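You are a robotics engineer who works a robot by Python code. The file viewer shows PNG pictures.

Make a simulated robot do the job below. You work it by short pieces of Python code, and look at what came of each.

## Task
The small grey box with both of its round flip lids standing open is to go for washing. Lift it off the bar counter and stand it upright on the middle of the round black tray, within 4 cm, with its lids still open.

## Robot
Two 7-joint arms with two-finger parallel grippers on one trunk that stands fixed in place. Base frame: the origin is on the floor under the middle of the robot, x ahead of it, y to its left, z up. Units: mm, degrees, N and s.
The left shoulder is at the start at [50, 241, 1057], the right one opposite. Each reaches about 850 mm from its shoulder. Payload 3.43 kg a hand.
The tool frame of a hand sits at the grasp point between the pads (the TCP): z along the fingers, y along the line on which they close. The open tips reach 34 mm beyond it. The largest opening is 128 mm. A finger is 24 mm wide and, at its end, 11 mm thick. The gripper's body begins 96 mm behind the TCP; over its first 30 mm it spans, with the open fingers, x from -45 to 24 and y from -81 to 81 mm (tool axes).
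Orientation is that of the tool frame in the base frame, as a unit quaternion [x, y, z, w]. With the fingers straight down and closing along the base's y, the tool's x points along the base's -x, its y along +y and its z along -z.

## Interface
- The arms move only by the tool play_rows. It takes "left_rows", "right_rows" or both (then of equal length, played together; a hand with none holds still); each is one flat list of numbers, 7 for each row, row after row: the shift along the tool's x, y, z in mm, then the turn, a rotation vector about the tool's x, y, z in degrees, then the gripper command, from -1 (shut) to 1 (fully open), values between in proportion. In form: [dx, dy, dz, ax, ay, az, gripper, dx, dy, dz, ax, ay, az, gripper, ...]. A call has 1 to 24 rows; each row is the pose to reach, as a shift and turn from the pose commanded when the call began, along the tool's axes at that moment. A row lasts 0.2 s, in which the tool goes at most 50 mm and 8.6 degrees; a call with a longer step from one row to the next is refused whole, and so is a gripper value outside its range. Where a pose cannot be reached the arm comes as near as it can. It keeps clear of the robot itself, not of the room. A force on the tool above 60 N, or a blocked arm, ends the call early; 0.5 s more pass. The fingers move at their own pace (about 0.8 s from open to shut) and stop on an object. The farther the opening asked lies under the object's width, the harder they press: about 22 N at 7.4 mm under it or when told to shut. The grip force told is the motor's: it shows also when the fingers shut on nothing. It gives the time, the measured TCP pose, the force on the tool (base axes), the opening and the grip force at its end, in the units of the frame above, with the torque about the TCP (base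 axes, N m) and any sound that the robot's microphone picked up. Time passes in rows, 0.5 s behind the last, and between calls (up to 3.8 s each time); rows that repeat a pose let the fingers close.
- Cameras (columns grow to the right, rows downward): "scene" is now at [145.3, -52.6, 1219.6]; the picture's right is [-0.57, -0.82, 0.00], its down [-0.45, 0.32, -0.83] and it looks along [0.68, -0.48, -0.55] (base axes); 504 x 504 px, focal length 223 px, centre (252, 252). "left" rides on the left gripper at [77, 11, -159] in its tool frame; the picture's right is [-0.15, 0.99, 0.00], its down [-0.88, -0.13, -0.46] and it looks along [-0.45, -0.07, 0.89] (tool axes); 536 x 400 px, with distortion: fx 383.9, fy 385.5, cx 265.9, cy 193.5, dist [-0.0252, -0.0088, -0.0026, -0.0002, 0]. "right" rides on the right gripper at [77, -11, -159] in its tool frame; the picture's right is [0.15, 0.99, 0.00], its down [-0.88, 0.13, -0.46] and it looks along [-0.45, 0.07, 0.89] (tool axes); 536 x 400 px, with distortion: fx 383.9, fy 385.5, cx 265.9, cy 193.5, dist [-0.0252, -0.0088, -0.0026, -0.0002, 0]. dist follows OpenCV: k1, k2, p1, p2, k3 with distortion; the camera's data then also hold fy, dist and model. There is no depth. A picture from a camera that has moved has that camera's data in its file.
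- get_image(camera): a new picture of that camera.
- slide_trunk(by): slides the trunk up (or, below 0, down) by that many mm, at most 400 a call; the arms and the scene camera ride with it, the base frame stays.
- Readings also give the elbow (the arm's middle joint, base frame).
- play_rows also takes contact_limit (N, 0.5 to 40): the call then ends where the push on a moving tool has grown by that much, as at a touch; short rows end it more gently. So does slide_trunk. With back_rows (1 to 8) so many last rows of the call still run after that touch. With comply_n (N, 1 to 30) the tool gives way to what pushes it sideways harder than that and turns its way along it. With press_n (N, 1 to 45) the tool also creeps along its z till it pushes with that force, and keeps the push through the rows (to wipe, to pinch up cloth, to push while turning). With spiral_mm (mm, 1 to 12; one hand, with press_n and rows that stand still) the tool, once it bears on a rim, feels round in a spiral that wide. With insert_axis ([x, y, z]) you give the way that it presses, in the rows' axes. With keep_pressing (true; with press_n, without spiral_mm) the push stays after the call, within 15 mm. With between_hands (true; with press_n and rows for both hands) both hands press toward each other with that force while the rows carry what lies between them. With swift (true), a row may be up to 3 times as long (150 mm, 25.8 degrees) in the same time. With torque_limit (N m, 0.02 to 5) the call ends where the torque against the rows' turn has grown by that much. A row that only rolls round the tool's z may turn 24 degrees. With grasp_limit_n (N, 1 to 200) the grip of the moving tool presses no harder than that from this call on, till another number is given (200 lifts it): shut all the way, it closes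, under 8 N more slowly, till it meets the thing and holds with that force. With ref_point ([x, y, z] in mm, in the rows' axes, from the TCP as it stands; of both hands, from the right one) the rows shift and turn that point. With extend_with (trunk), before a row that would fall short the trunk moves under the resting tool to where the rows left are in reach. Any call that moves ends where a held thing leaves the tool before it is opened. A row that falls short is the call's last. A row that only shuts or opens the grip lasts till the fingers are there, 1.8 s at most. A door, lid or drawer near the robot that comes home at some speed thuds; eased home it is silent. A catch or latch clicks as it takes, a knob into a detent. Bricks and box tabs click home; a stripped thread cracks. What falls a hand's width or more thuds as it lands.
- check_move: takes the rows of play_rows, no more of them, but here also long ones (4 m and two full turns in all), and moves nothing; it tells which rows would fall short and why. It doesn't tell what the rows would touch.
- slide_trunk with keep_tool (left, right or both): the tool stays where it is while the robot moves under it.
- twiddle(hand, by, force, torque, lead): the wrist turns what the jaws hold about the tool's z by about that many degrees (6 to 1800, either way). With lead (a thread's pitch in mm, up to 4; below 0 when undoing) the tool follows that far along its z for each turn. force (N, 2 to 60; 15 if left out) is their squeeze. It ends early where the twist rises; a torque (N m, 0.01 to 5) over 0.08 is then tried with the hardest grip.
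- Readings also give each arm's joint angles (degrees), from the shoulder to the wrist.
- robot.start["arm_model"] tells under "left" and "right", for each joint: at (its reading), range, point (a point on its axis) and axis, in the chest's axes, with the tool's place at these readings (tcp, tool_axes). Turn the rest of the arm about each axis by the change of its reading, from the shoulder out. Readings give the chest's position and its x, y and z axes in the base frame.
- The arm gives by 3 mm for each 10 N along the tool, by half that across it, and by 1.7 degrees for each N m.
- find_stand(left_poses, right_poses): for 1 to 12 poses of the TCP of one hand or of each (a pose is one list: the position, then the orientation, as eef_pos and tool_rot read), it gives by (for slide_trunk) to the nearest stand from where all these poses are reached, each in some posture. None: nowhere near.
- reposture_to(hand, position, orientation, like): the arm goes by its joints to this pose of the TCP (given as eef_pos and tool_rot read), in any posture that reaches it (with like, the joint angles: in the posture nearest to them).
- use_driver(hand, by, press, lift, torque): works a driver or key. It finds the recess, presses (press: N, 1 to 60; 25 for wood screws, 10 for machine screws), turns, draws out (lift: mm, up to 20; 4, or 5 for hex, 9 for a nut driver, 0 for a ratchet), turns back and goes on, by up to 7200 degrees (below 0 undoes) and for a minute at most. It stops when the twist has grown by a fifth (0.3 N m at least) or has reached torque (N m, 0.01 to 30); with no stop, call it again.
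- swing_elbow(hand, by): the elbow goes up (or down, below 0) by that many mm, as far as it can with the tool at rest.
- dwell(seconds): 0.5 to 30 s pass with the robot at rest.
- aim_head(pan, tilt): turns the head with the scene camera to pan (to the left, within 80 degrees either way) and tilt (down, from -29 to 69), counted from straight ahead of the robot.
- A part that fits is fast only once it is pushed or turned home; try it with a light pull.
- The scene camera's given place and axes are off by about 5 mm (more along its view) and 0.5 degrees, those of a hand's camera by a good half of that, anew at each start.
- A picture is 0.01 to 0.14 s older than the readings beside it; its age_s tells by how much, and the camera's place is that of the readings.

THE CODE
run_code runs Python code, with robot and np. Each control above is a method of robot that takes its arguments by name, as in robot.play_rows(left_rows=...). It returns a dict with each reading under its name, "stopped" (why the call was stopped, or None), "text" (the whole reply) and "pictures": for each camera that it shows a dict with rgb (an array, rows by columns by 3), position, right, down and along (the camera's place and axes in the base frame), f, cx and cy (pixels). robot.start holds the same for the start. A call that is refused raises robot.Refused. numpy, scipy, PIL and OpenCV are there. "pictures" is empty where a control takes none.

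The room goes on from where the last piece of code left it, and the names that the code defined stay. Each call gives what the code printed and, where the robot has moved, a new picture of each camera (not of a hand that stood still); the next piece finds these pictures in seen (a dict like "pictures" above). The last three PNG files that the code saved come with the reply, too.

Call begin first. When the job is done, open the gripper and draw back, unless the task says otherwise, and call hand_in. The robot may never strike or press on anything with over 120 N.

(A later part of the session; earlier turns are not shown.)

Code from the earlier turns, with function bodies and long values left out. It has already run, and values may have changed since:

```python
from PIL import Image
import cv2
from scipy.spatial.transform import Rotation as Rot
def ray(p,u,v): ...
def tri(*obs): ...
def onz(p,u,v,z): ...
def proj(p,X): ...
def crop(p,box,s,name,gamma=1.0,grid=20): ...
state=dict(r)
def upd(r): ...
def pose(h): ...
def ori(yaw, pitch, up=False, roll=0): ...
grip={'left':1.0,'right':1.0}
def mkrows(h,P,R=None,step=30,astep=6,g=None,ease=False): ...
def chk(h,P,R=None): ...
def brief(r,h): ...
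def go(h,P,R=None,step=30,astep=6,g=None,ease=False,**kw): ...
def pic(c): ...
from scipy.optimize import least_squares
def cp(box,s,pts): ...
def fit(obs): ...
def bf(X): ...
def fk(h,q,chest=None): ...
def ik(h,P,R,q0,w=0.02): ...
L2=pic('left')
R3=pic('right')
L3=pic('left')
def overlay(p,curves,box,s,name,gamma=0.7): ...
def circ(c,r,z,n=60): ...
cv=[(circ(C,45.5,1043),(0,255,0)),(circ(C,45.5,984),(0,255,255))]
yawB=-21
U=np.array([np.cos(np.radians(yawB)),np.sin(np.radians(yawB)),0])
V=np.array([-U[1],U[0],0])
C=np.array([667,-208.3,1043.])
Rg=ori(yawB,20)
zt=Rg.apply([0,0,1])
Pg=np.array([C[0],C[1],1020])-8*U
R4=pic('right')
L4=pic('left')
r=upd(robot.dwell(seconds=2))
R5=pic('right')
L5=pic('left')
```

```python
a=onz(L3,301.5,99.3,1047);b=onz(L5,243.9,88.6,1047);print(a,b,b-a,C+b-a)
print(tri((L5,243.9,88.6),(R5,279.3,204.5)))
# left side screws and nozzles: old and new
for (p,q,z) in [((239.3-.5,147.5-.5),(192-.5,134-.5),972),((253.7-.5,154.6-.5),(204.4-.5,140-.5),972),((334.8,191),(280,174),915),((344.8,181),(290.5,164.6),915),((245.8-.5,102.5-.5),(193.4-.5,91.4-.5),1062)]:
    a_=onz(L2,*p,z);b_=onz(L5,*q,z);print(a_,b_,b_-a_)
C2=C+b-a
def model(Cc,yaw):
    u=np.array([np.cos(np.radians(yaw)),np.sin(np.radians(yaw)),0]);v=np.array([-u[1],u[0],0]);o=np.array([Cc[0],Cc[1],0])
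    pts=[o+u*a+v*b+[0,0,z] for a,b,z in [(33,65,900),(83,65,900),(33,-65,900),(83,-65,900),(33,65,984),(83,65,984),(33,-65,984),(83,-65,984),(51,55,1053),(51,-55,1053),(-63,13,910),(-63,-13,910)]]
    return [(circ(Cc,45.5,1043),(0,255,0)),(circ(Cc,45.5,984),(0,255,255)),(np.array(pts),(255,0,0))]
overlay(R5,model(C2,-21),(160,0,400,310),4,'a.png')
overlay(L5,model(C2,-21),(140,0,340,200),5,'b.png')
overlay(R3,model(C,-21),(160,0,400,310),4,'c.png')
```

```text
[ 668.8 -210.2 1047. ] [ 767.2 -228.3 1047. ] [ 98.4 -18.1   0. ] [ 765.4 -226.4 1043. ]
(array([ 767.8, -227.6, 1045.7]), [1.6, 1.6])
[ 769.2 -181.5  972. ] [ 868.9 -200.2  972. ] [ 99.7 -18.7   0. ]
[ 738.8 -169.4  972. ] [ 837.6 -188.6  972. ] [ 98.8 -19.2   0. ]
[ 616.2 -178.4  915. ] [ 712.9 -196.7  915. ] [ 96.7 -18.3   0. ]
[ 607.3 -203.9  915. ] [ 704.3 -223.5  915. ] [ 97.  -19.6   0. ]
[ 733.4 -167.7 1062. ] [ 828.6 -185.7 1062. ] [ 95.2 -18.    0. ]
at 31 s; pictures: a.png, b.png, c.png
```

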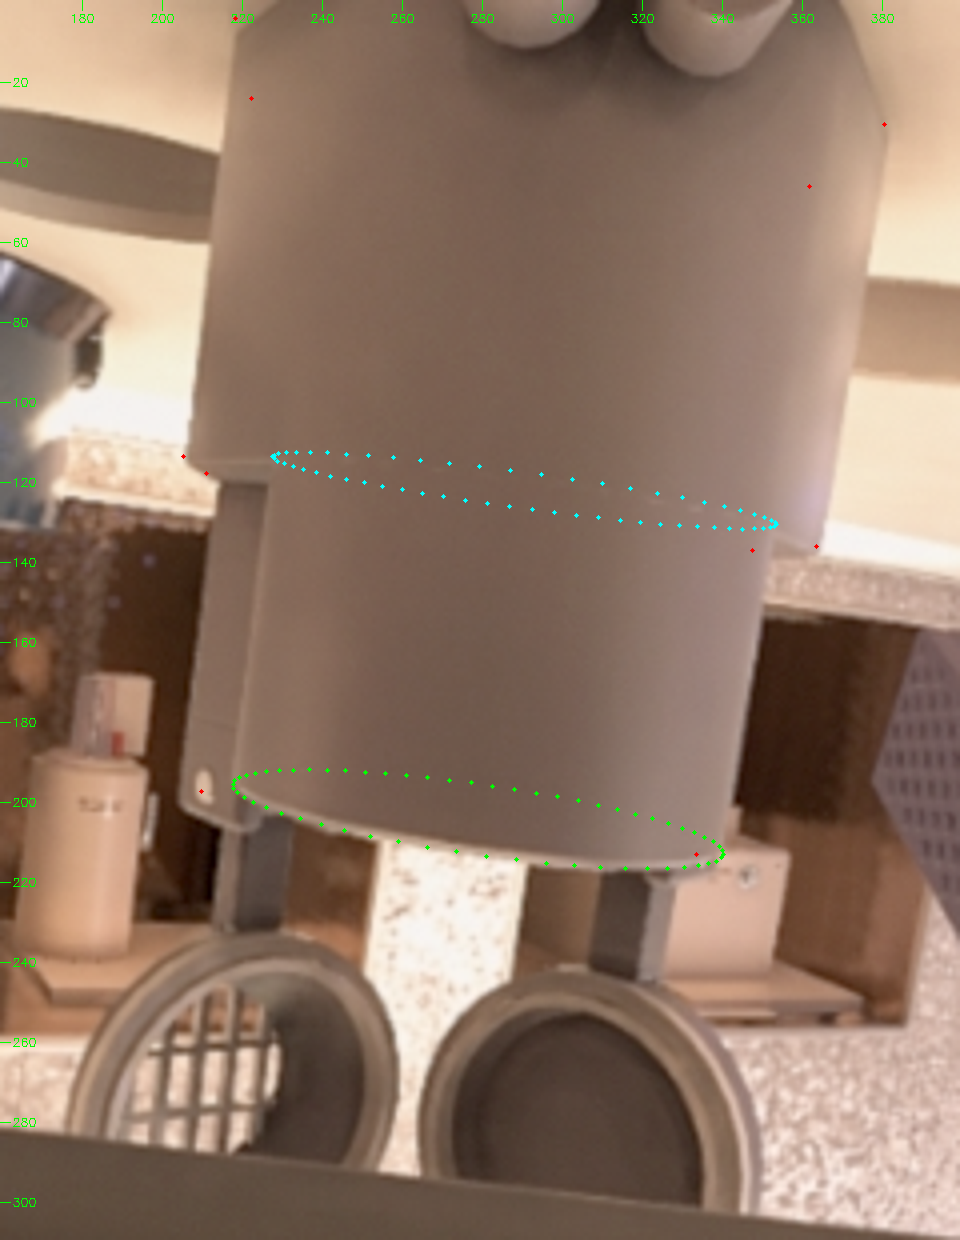

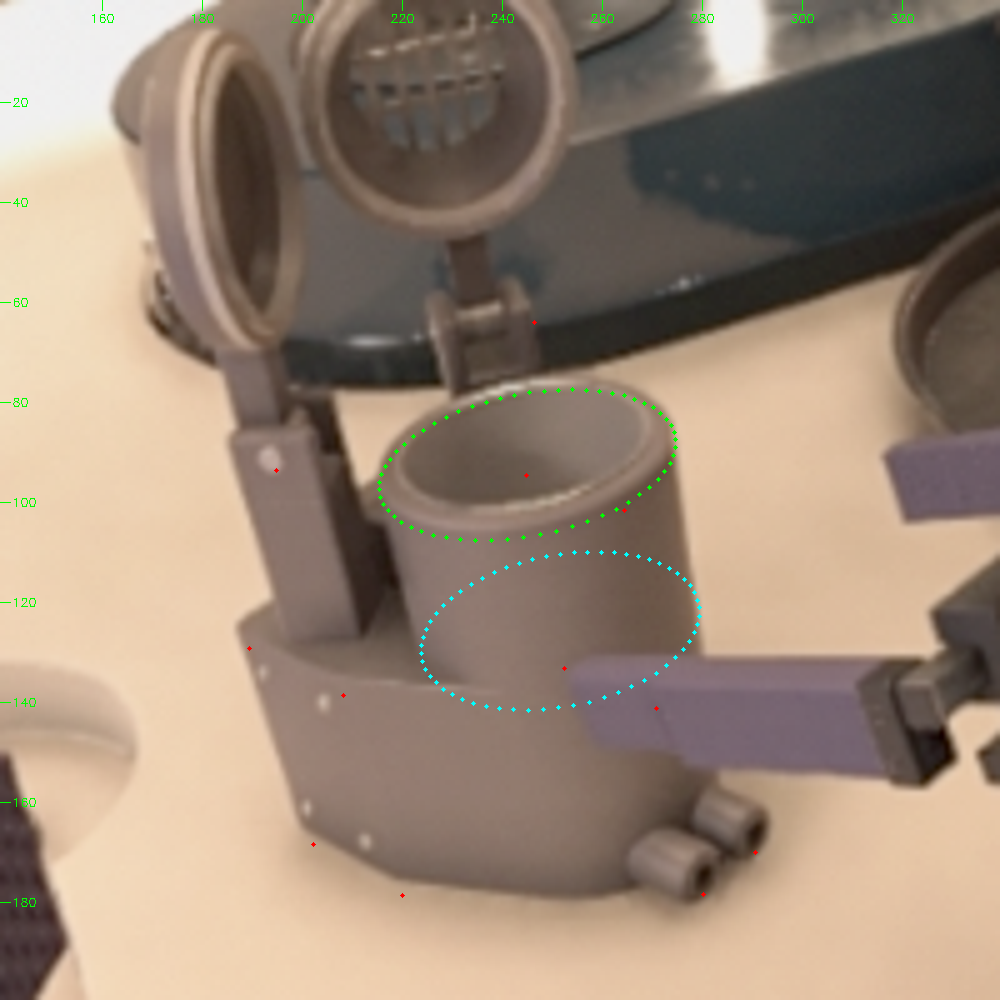

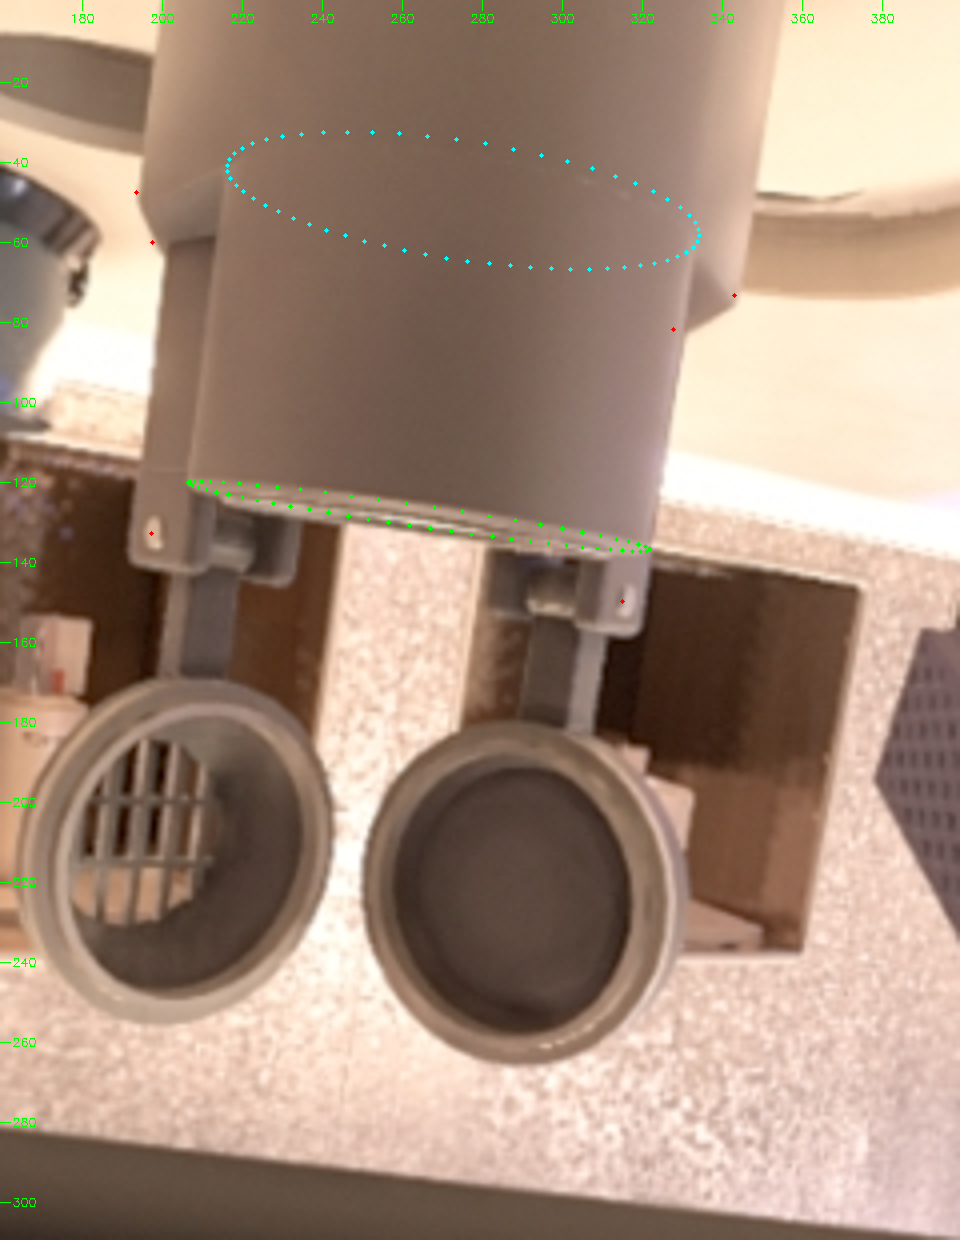

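```python
C0=C.copy();C=np.array([765.7,-226.6,1043.])
Pg=np.array([C[0],C[1],1020])-8*U
print(chk('right',Pg,Rg))
r=go('right',Pg-95*U,Rg,step=8,contact_limit=3)
r=go('right',Pg-50*U,Rg,step=8,contact_limit=3)
print(bf(pose('right')[0]))
R6=pic('right');L6=pic('left')
overlay(R6,model(C,-21),(100,0,440,310),3,'a.png')
overlay(L6,model(C,-21),(140,0,380,200),4,'b.png')
```

```text
every row is in reach
t 32.6 stopped None ('eef_pos', [668.4, -190.9, 1020.1]) ('tool_rot', [0.149, 0.805, -0.103, 0.565]) ('wrist_force', [0.7, 0.3, 0.0]) ('ft_torque', [-0.02, 0.03, 0.02]) ('width', 127.8) ('gripper_force', 0.1) ('joint angles', [107.0, 28.9, -104.3, 97.0, -146.4, 84.0, -84.1]) ('elbow', [321.6, -375.4, 1134.4]) chest [0.5, -0.8, 1056.1]
t 34.8 stopped None ('eef_pos', [712.2, -206.5, 1018.0]) ('tool_rot', [0.147, 0.806, -0.107, 0.564]) ('wrist_force', [0.3, 0.4, 0.1]) ('ft_torque', [0.0, -0.03, -0.02]) ('width', 127.8) ('gripper_force', 0.1) ('joint angles', [105.5, 27.0, -104.8, 86.2, -146.6, 76.3, -88.4]) ('elbow', [323.5, -365.9, 1126.2]) chest [0.6, -0.9, 1056.1]
[-5.710e+01 -4.000e-01  1.018e+03]
at 35 s; pictures: scene, right, a.png, b.png
```

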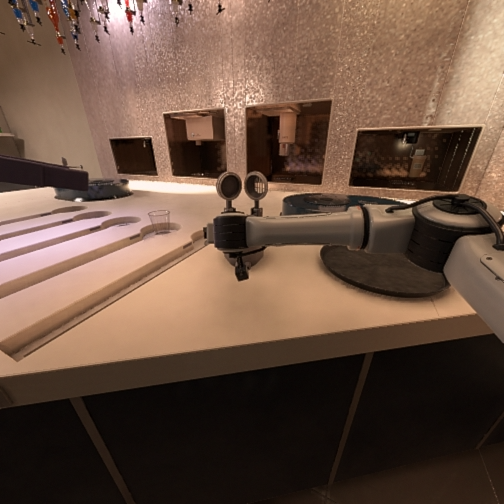

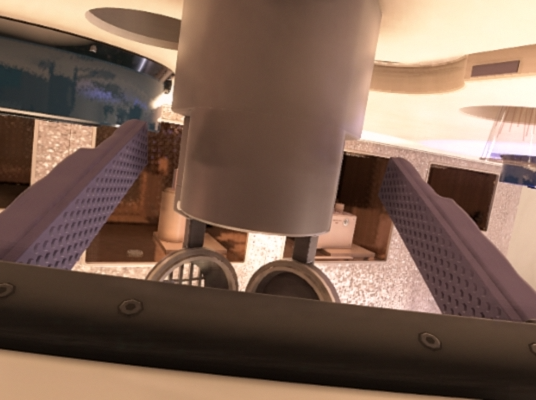

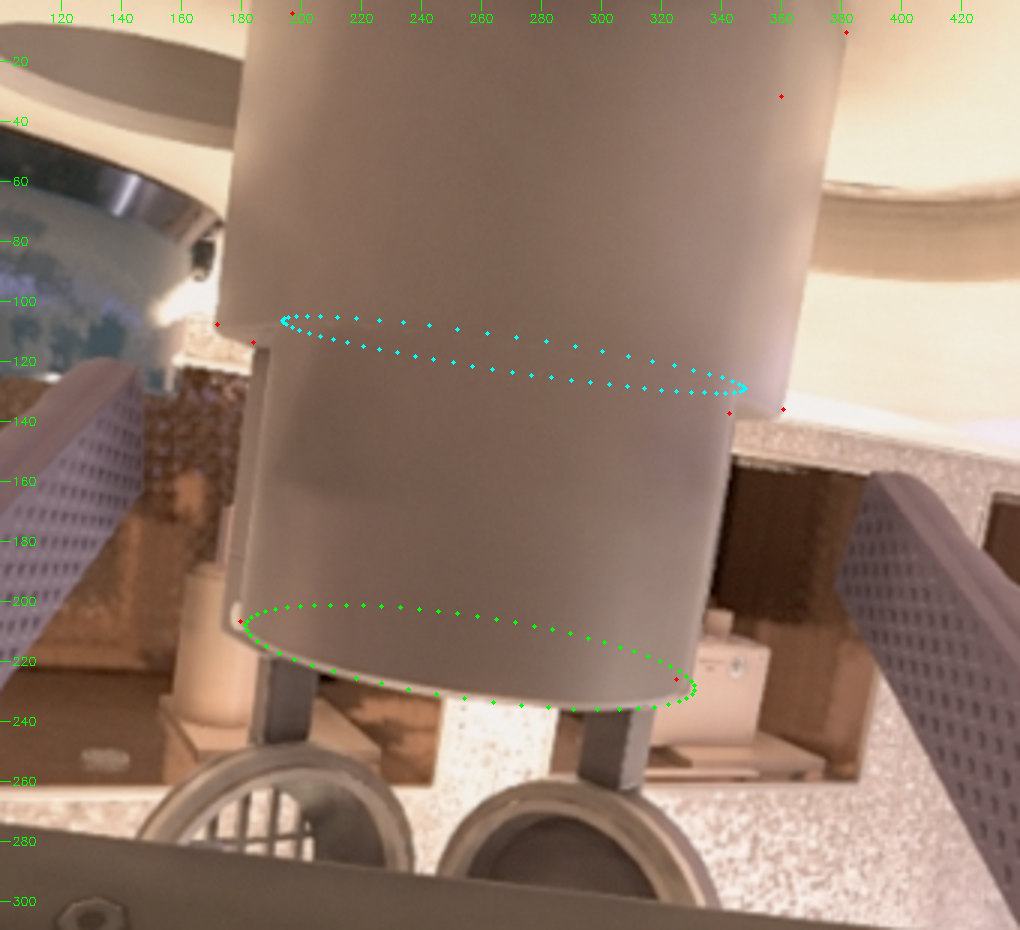

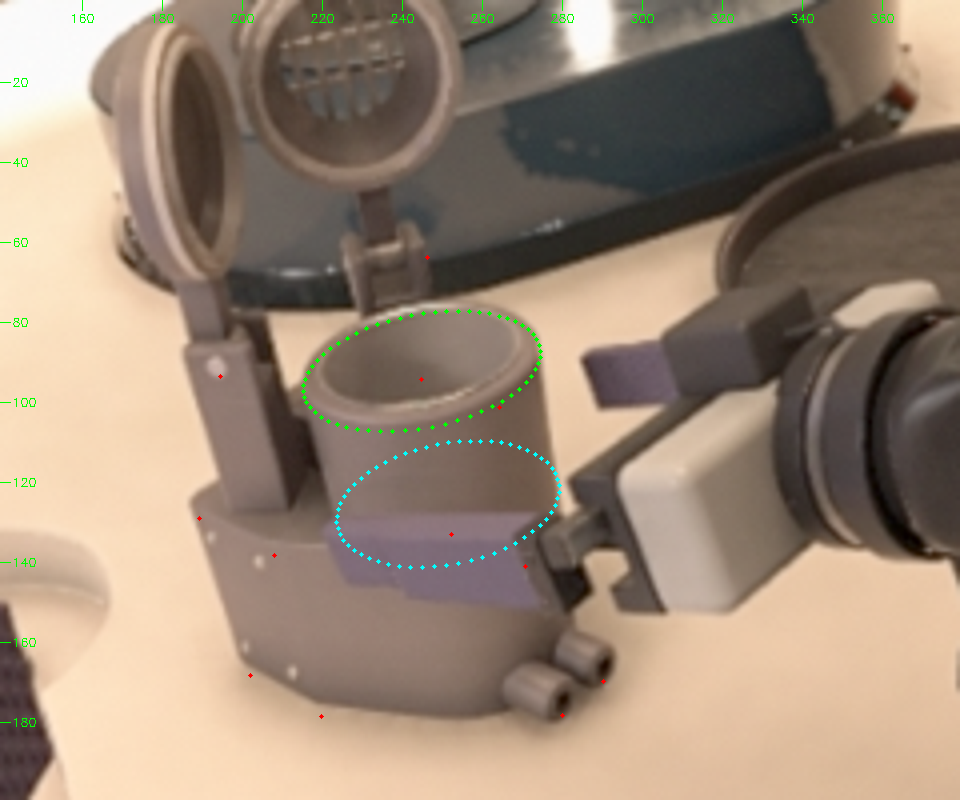

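```python
r=go('right',Pg+[0,0,1],Rg,step=7,contact_limit=3)
print(bf(pose('right')[0]))
R7=pic('right');L7=pic('left')
overlay(R7,model(C,-21),(100,0,440,310),3,'a.png')
overlay(L7,model(C,-21),(140,0,380,200),4,'b.png')
```

```text
t 37.2 stopped None ('eef_pos', [758.7, -223.0, 1021.4]) ('tool_rot', [0.153, 0.807, -0.105, 0.561]) ('wrist_force', [0.3, 0.4, -0.5]) ('ft_torque', [-0.01, -0.01, 0.02]) ('width', 127.8) ('gripper_force', 0.0) ('joint angles', [103.7, 23.7, -104.4, 72.9, -145.2, 68.2, -93.2]) ('elbow', [337.2, -348.6, 1120.0]) chest [0.5, -0.9, 1056.1]
[-7.8000e+00  9.0000e-01  1.0214e+03]
at 37 s; pictures: scene, right, a.png, b.png
```

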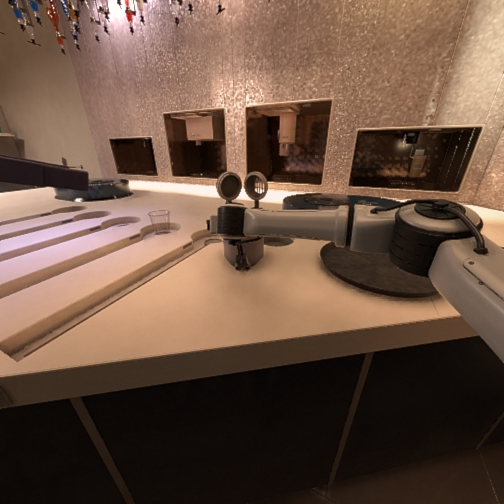

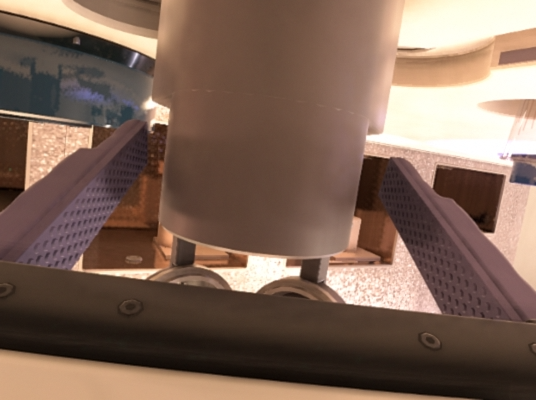

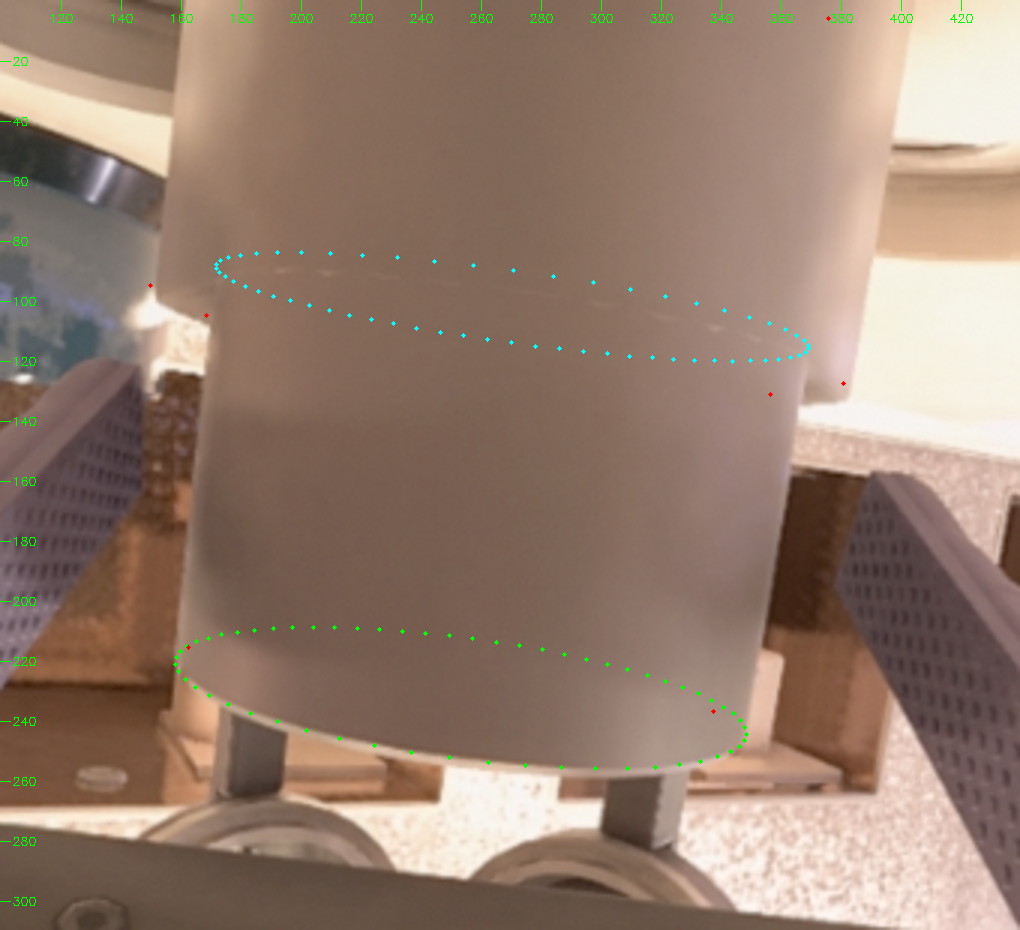

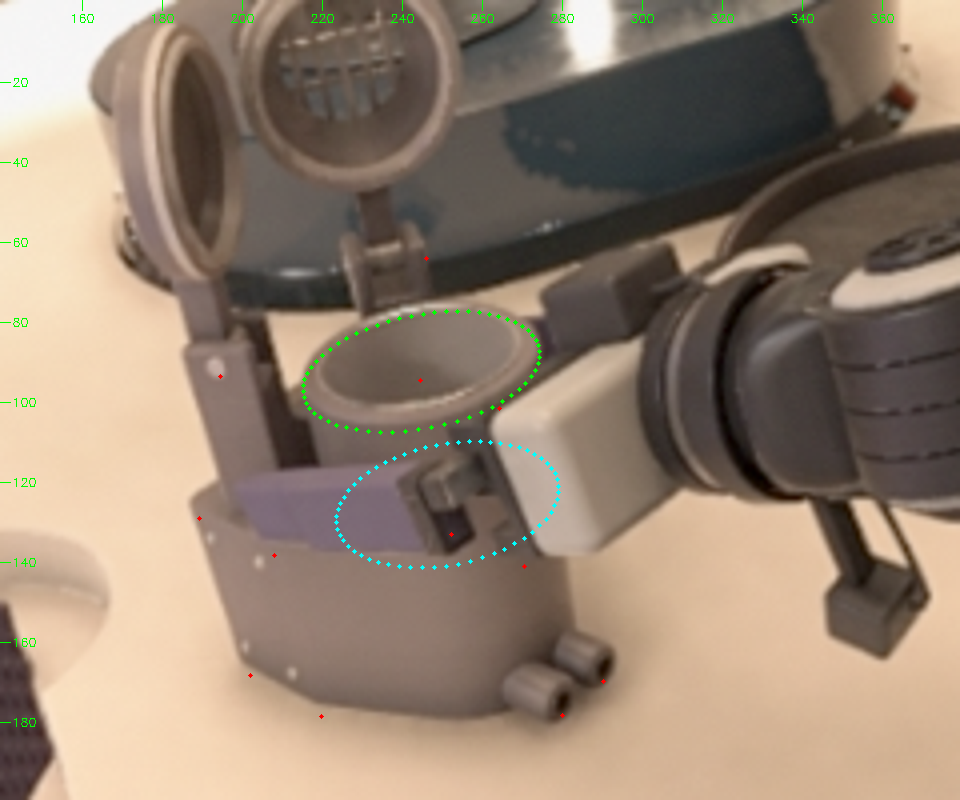

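```python
r0=upd(robot.dwell(seconds=1));F0=np.array(r0['right_wrist_force']);T0=np.array(r0['right_ft_torque']);print(F0,T0)
rows=[]
for g in [0.85,0.7,0.6,0.53,0.47,0.42,0.37,0.3,0.2,0.0,-1,-1]: rows+=[0,0,0,0,0,0,g]
r=upd(robot.play_rows(right_rows=rows));grip['right']=-1;brief(r,'right')
R8=pic('right');L8=pic('left');Pgr,Rgr=pose('right')
overlay(L8,model(C,-21),(140,0,380,200),4,'b.png')
```

```text
[ 0.4 -0.2  0.3] [-0.01  0.    0.01]
t 41.2 stopped None ('eef_pos', [757.6, -222.8, 1020.7]) ('tool_rot', [0.155, 0.806, -0.107, 0.56]) ('wrist_force', [-0.4, -2.2, 0.0]) ('mean force', [-0.47, -1.33, 0.01]) ('ft_torque', [-0.01, 0.01, -0.23]) ('width', 91.6) ('gripper_force', 22.1) ('joint angles', [103.8, 23.8, -104.4, 73.0, -145.1, 68.4, -93.3]) ('elbow', [337.2, -348.6, 1120.0]) chest [0.4, -1.1, 1056.1]
at 41 s; pictures: scene, right, b.png
```

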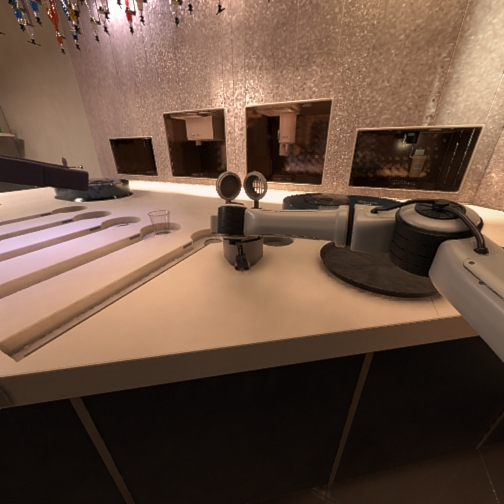

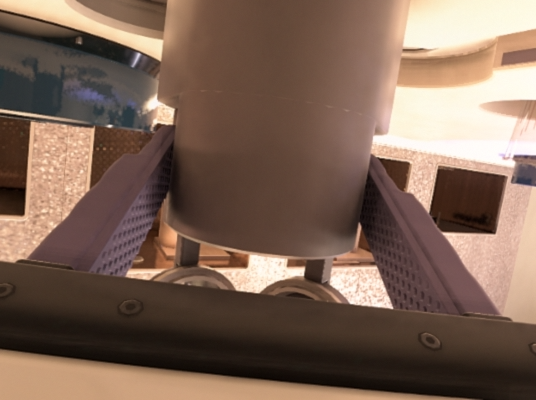

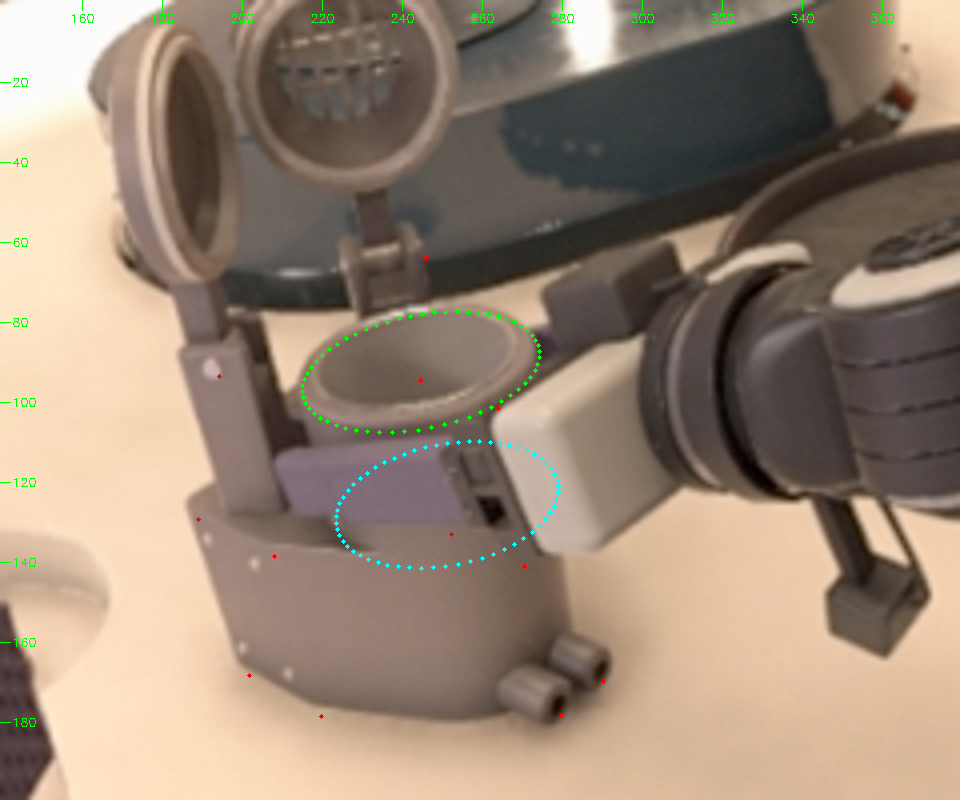

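```python
r=go('right',Pgr+[0,0,15],None,step=2.5)
r=upd(robot.dwell(seconds=1));brief(r,'right')
R9=pic('right');L9=pic('left')
Image.fromarray(np.hstack([R8['rgb'],R9['rgb']])).resize((1608,600)).save('a.png')
crop(L9,(140,0,380,200),4,'b.png',0.7)
```

```text
t 42.8 stopped None ('eef_pos', [759.6, -224.3, 1033.7]) ('tool_rot', [0.15, 0.809, -0.106, 0.559]) ('wrist_force', [1.2, -0.3, -6.3]) ('ft_torque', [-0.09, 0.17, 0.02]) ('width', 91.5) ('gripper_force', 21.5) ('joint angles', [105.1, 23.8, -103.8, 72.3, -143.4, 68.1, -95.6]) ('elbow', [332.0, -345.2, 1128.2]) chest [1.4, 0.2, 1056.1]
t 43.8 stopped None ('eef_pos', [759.6, -224.1, 1033.6]) ('tool_rot', [0.15, 0.809, -0.106, 0.559]) ('wrist_force', [1.9, -0.4, -7.3]) ('mean force', [0.62, -0.54, -7.09]) ('ft_torque', [-0.09, 0.16, 0.0]) ('width', 91.5) ('gripper_force', 21.4) ('joint angles', [105.1, 23.7, -103.8, 72.3, -143.5, 68.1, -95.6]) ('elbow', [332.0, -345.2, 1128.2]) chest [1.4, 0.2, 1056.1]
at 44 s; pictures: scene, right, a.png, b.png
```

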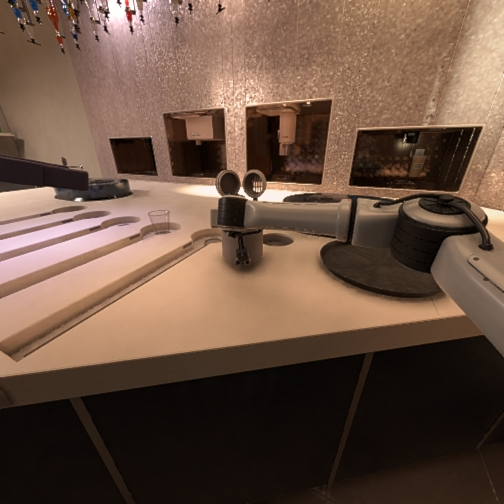

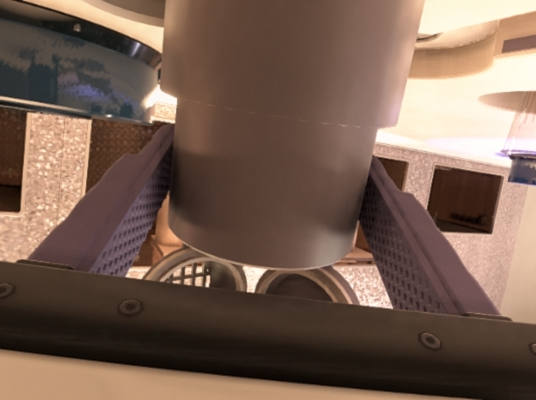

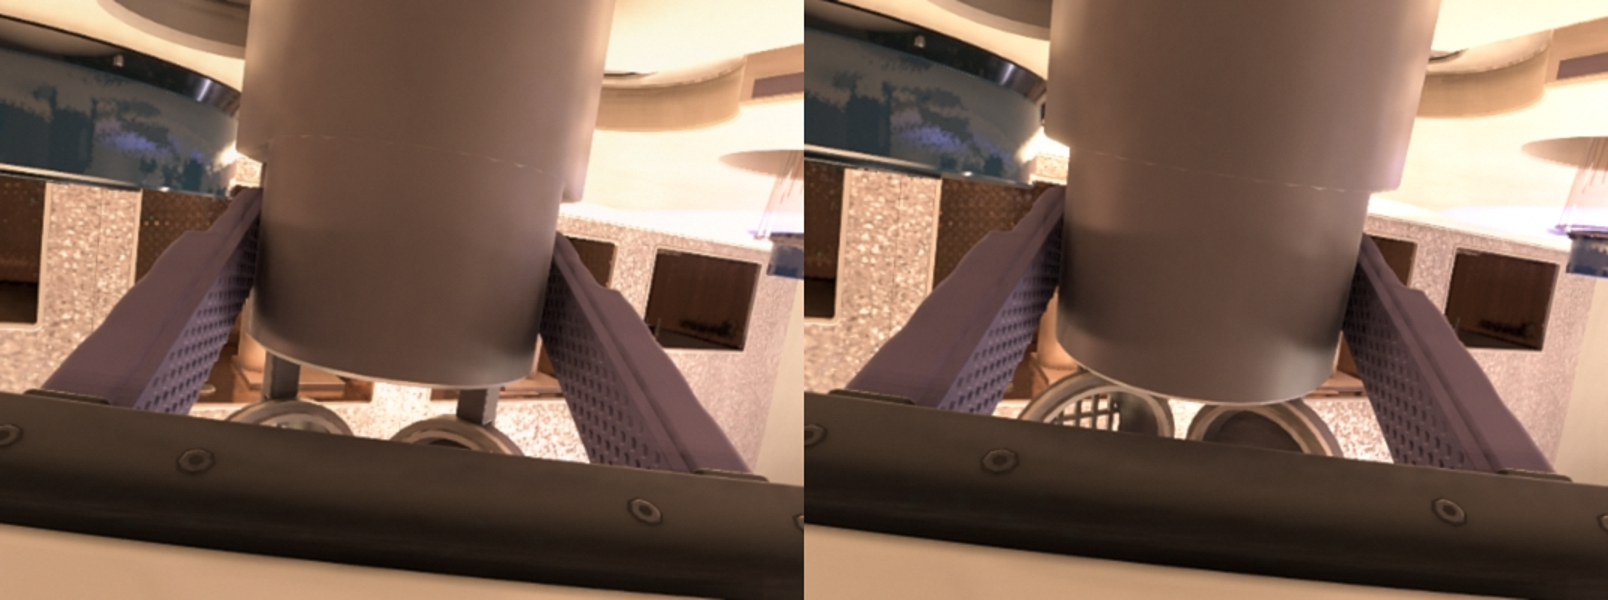

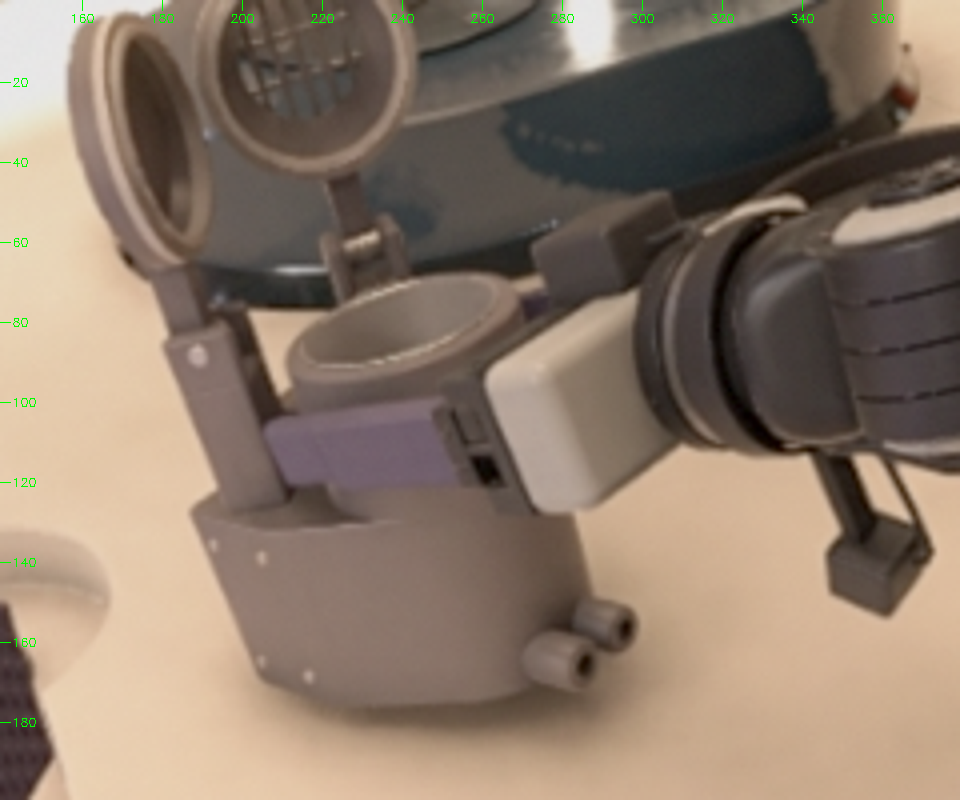

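```python
def c4(x,y): return (140+x/4-.5,y/4-.5)
p8=[c4(207,538),c4(254,563),c4(242,648),c4(288,673),c4(211,368),c4(556,704),c4(600,665),c4(413,362)]
p9=[c4(213,544),c4(261,557),c4(261,661),c4(308,676),c4(198,355),c4(585,665),c4(625,627),c4(401,322)]
zs=[975,975,917,917,1060,917,917,1047]
X8=np.array([onz(L8,u,v,z) for (u,v),z in zip(p8,zs)]);print([bf(x) for x in X8])
piv=np.array([C[0],C[1],1018.])
def f(x):
    X=Rot.from_rotvec(V*np.radians(x[0])).apply(X8-piv)+piv+x[1]*U+[0,0,x[2]]+x[3]*V
    return np.r_[(proj(L9,X)-np.array(p9)).ravel(),x[3]*1.0]
s=least_squares(f,[5,0,10,0]);print(s.x.round(1),s.fun.round(1))
print(pose('right')[0]-Pgr, np.degrees((pose('right')[1]*Rgr.inv()).as_rotvec()))
for pitch in (45,55,60):
  for dz in (0,100):
    Pt=np.array([C[0],C[1],1020-dz])-8*U
    print(pitch,dz,ik('right',Pt,ori(-21,pitch),np.array(state['right_joint angles'])))
```

```text
[array([ 81.6,  65. , 975. ]), array([ 49.1,  65.5, 975. ]), array([ 81.2,  65.5, 917. ]), array([ 49.3,  65.1, 917. ]), array([  47.3,   59.9, 1060. ]), array([-62.3,  14.4, 917. ]), array([-60.9, -14.4, 917. ]), array([4.000e-01, 2.600e+00, 1.047e+03])]
[ 9.8  0.3 13.6  0.5] [ 1.3 -0.4  0.3 -0.2  1.4 -0.4  0.7 -0.2 -0.5 -1.2 -1.5  0.8 -0.1  0.4
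 -0.9  0.8  0.5]
[ 2.  -1.3 12.9] [-0.17400259  0.32851873  0.56717051]
45 0 (array([ 108.,   16., -100.,   49., -111.,   71., -122.]), np.float64(0.0), array([ 342., -308., 1145.]))
45 100 (array([  99.,   19., -103.,   56., -118.,   65., -113.]), np.float64(0.0), array([ 348., -323., 1099.]))
55 0 (array([ 106.,    6.,  -95.,   25., -102.,   76., -140.]), np.float64(0.3), array([ 350., -253., 1141.]))
55 100 (array([  99.,   13.,  -99.,   40., -107.,   69., -128.]), np.float64(0.1), array([ 355., -292., 1099.]))
60 0 (array([ 106.,   -1.,  -91.,    9., -101.,   78., -149.]), np.float64(6.8), array([ 350., -215., 1140.]))
60 100 (array([  98.,    7.,  -96.,   26., -102.,   72., -138.]), np.float64(0.2), array([ 359., -260., 1096.]))
at 44 s; pictures: none, as the robot has not moved
```

```python
r=go('right',Pgr+[0,0,26],None,step=2)
r=upd(robot.dwell(seconds=1));brief(r,'right')
R10=pic('right');L10=pic('left')
r=upd(robot.dwell(seconds=3));brief(r,'right')
R11=pic('right');L11=pic('left')
Image.fromarray(np.hstack([R9['rgb'],R10['rgb'],R11['rgb']])).save('a.png')
crop(L11,(140,0,380,200),4,'b.png',0.7)
```

```text
t 45.7 stopped None ('eef_pos', [757.8, -221.9, 1046.7]) ('tool_rot', [0.15, 0.809, -0.105, 0.559]) ('wrist_force', [0.4, 0.1, -6.7]) ('ft_torque', [-0.11, 0.16, 0.0]) ('width', 91.3) ('gripper_force', 21.0) ('joint angles', [106.3, 23.6, -103.2, 72.4, -142.3, 68.9, -96.7]) ('elbow', [331.9, -347.5, 1131.6]) chest [1.5, 0.1, 1056.1]
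t 46.7 stopped None ('eef_pos', [757.6, -221.6, 1047.0]) ('tool_rot', [0.149, 0.808, -0.105, 0.56]) ('wrist_force', [0.9, 0.3, -7.4]) ('mean force', [0.5, 0.04, -7.19]) ('ft_torque', [-0.09, 0.15, 0.03]) ('width', 91.3) ('gripper_force', 21.3) ('joint angles', [106.3, 23.6, -103.2, 72.4, -142.4, 68.9, -96.7]) ('elbow', [331.9, -347.5, 1131.6]) chest [1.4, 0.2, 1056.1]
t 49.7 stopped None ('eef_pos', [757.6, -221.6, 1047.0]) ('tool_rot', [0.149, 0.808, -0.105, 0.56]) ('wrist_force', [0.3, 0.2, -7.2]) ('mean force', [0.26, 0.05, -6.53]) ('ft_torque', [-0.12, 0.14, 0.01]) ('width', 91.3) ('gripper_force', 20.9) ('joint angles', [106.3, 23.6, -103.2, 72.4, -142.4, 68.9, -96.7]) ('elbow', [331.9, -347.5, 1131.6]) chest [1.4, 0.2, 1056.1]
at 50 s; pictures: scene, right, a.png, b.png
```

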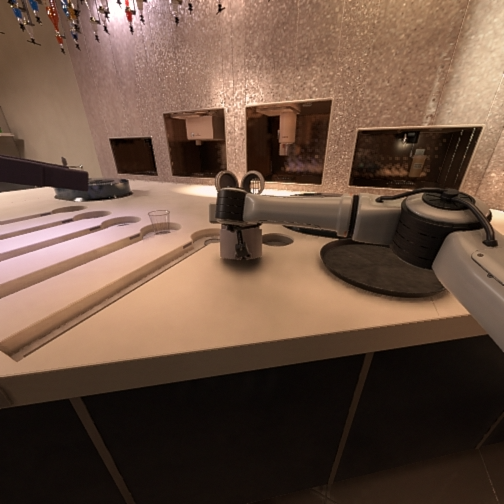

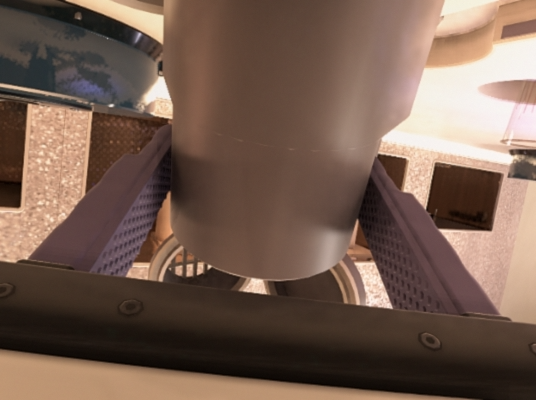

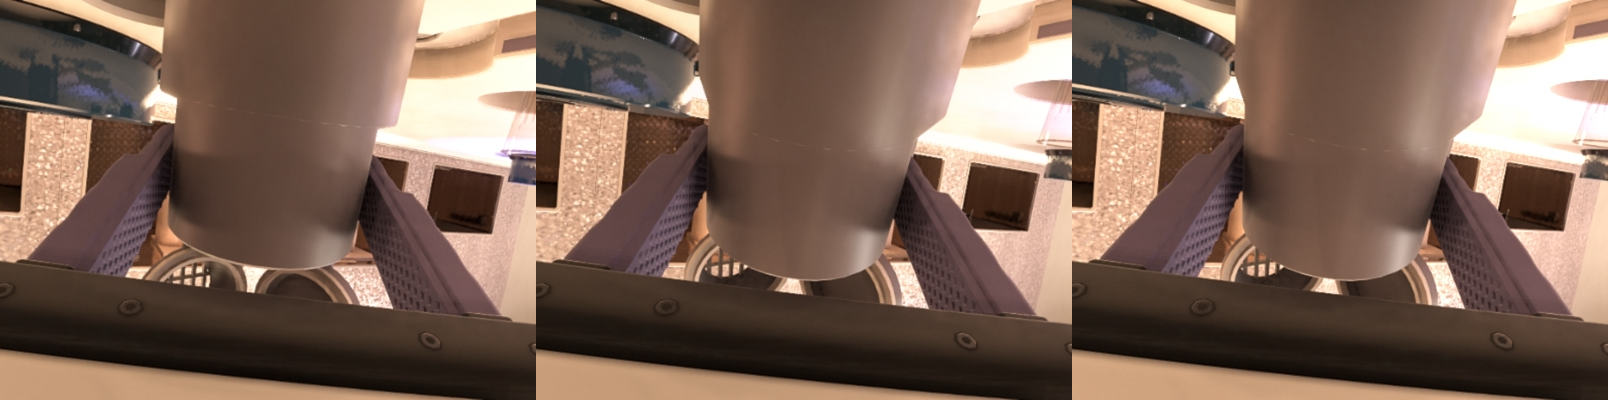

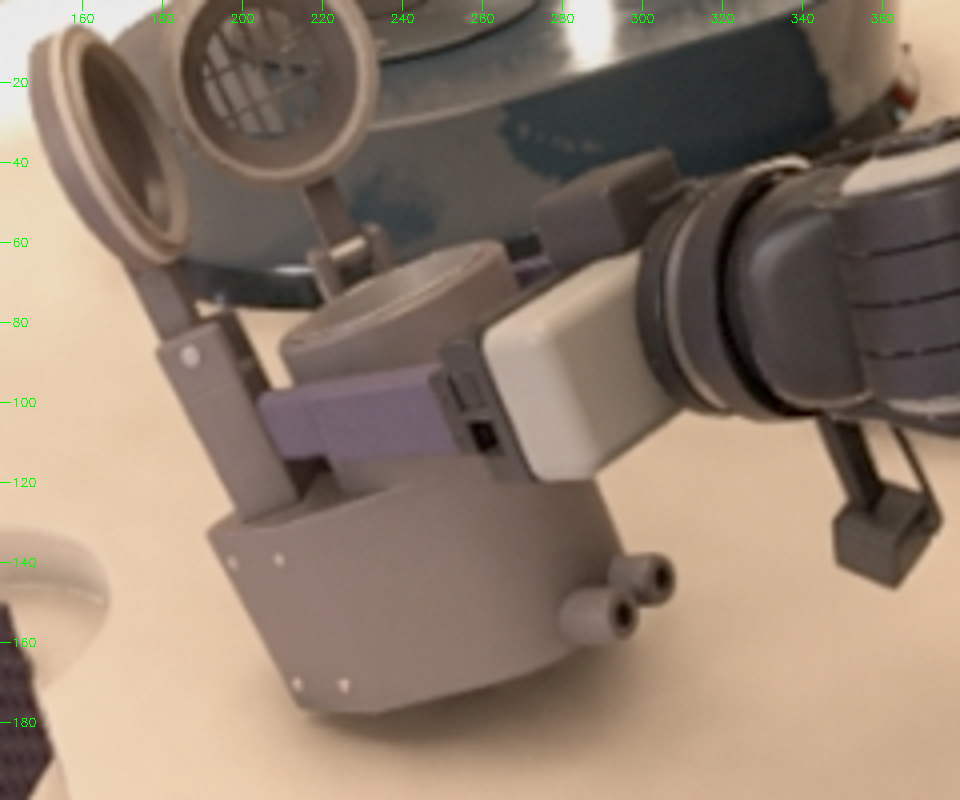

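```python
p11=[c4(232,563),c4(279,559),c4(297,683),c4(343,685),c4(190,355),c4(623,613),c4(661,577),c4(390,300)]
def f(x):
    X=Rot.from_rotvec(V*np.radians(x[0])).apply(X8-piv)+piv+x[1]*U+[0,0,x[2]]+x[3]*V
    return np.r_[(proj(L11,X)-np.array(p11)).ravel(),x[3]*1.0]
s=least_squares(f,[15,0,20,0]);print(s.x.round(1),s.fun.round(1))
print(pose('right')[0]-Pgr)
th=np.radians(s.x[0])
for ue in (83,88,92): print(ue, ue*np.sin(th)+118*np.cos(th)-118, ue*np.cos(th)-118*np.sin(th))
```

```text
[22.5 -2.5 26.2  1. ] [ 2.9 -0.7  0.6 -0.1  2.7 -0.4  1.2 -0.3 -0.1 -1.5 -3.3  1.8 -0.9  0.9
 -1.4 -0.8  1. ]
[ 0.   1.2 26.3]
83 22.785822414335144 31.50162229345164
88 24.70001830867102 36.12069731753467
92 26.231375024139737 39.8159573368011
at 50 s; pictures: none, as the robot has not moved
```

```python
def path(h,pts,Rs=None,g=None,**kw):
    p0,R0_=pose(h);g=grip[h] if g is None else g;rows=[]
    for i,P in enumerate(pts):
        rv=np.zeros(3) if Rs is None else np.degrees((R0_.inv()*Rs[i]).as_rotvec())
        rows+=list(R0_.inv().apply(np.array(P)-p0))+list(rv)+[g]
    r=upd(getattr(robot,'play_rows')(**{h+'_rows':[float(x) for x in rows]},**kw));brief(r,h);return r
ab=lambda t:(89*np.cos(np.radians(t))-118*np.sin(np.radians(t)),89*np.sin(np.radians(t))+118*np.cos(np.radians(t)))
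p0=pose('right')[0];a0,b0=ab(22.5)
pts=[np.array([p0[0],p0[1],0])-U*(ab(t)[0]-a0)+[0,0,Pgr[2]+ab(t)[1]-118] for t in np.linspace(22.5,0,20)]
r=path('right',pts,contact_limit=18)
r=upd(robot.dwell(seconds=1));brief(r,'right')
R12=pic('right');L12=pic('left')
Image.fromarray(np.hstack([R8['rgb'],R12['rgb']])).resize((1608,600)).save('a.png')
crop(L12,(160,0,400,200),4,'b.png',0.7)
```

```text
t 54.1 stopped None ('eef_pos', [709.2, -203.4, 1022.2]) ('tool_rot', [0.153, 0.805, -0.107, 0.563]) ('wrist_force', [1.3, -0.8, -1.5]) ('ft_torque', [-0.34, 0.12, 0.04]) ('width', 91.2) ('gripper_force', 20.7) ('joint angles', [106.0, 26.8, -104.4, 86.9, -146.0, 77.6, -88.0]) ('elbow', [324.7, -360.2, 1128.8]) chest [1.0, 0.4, 1056.2]
t 55.1 stopped None ('eef_pos', [709.2, -203.4, 1022.2]) ('tool_rot', [0.153, 0.805, -0.107, 0.563]) ('wrist_force', [2.2, 0.2, -0.3]) ('mean force', [1.72, -0.04, -0.71]) ('ft_torque', [-0.36, 0.06, 0.09]) ('width', 91.2) ('gripper_force', 20.0) ('joint angles', [106.0, 26.8, -104.5, 86.9, -146.0, 77.6, -88.0]) ('elbow', [326.5, -367.6, 1133.5]) chest [0.9, 0.4, 1056.1]
at 55 s; pictures: scene, right, a.png, b.png
```

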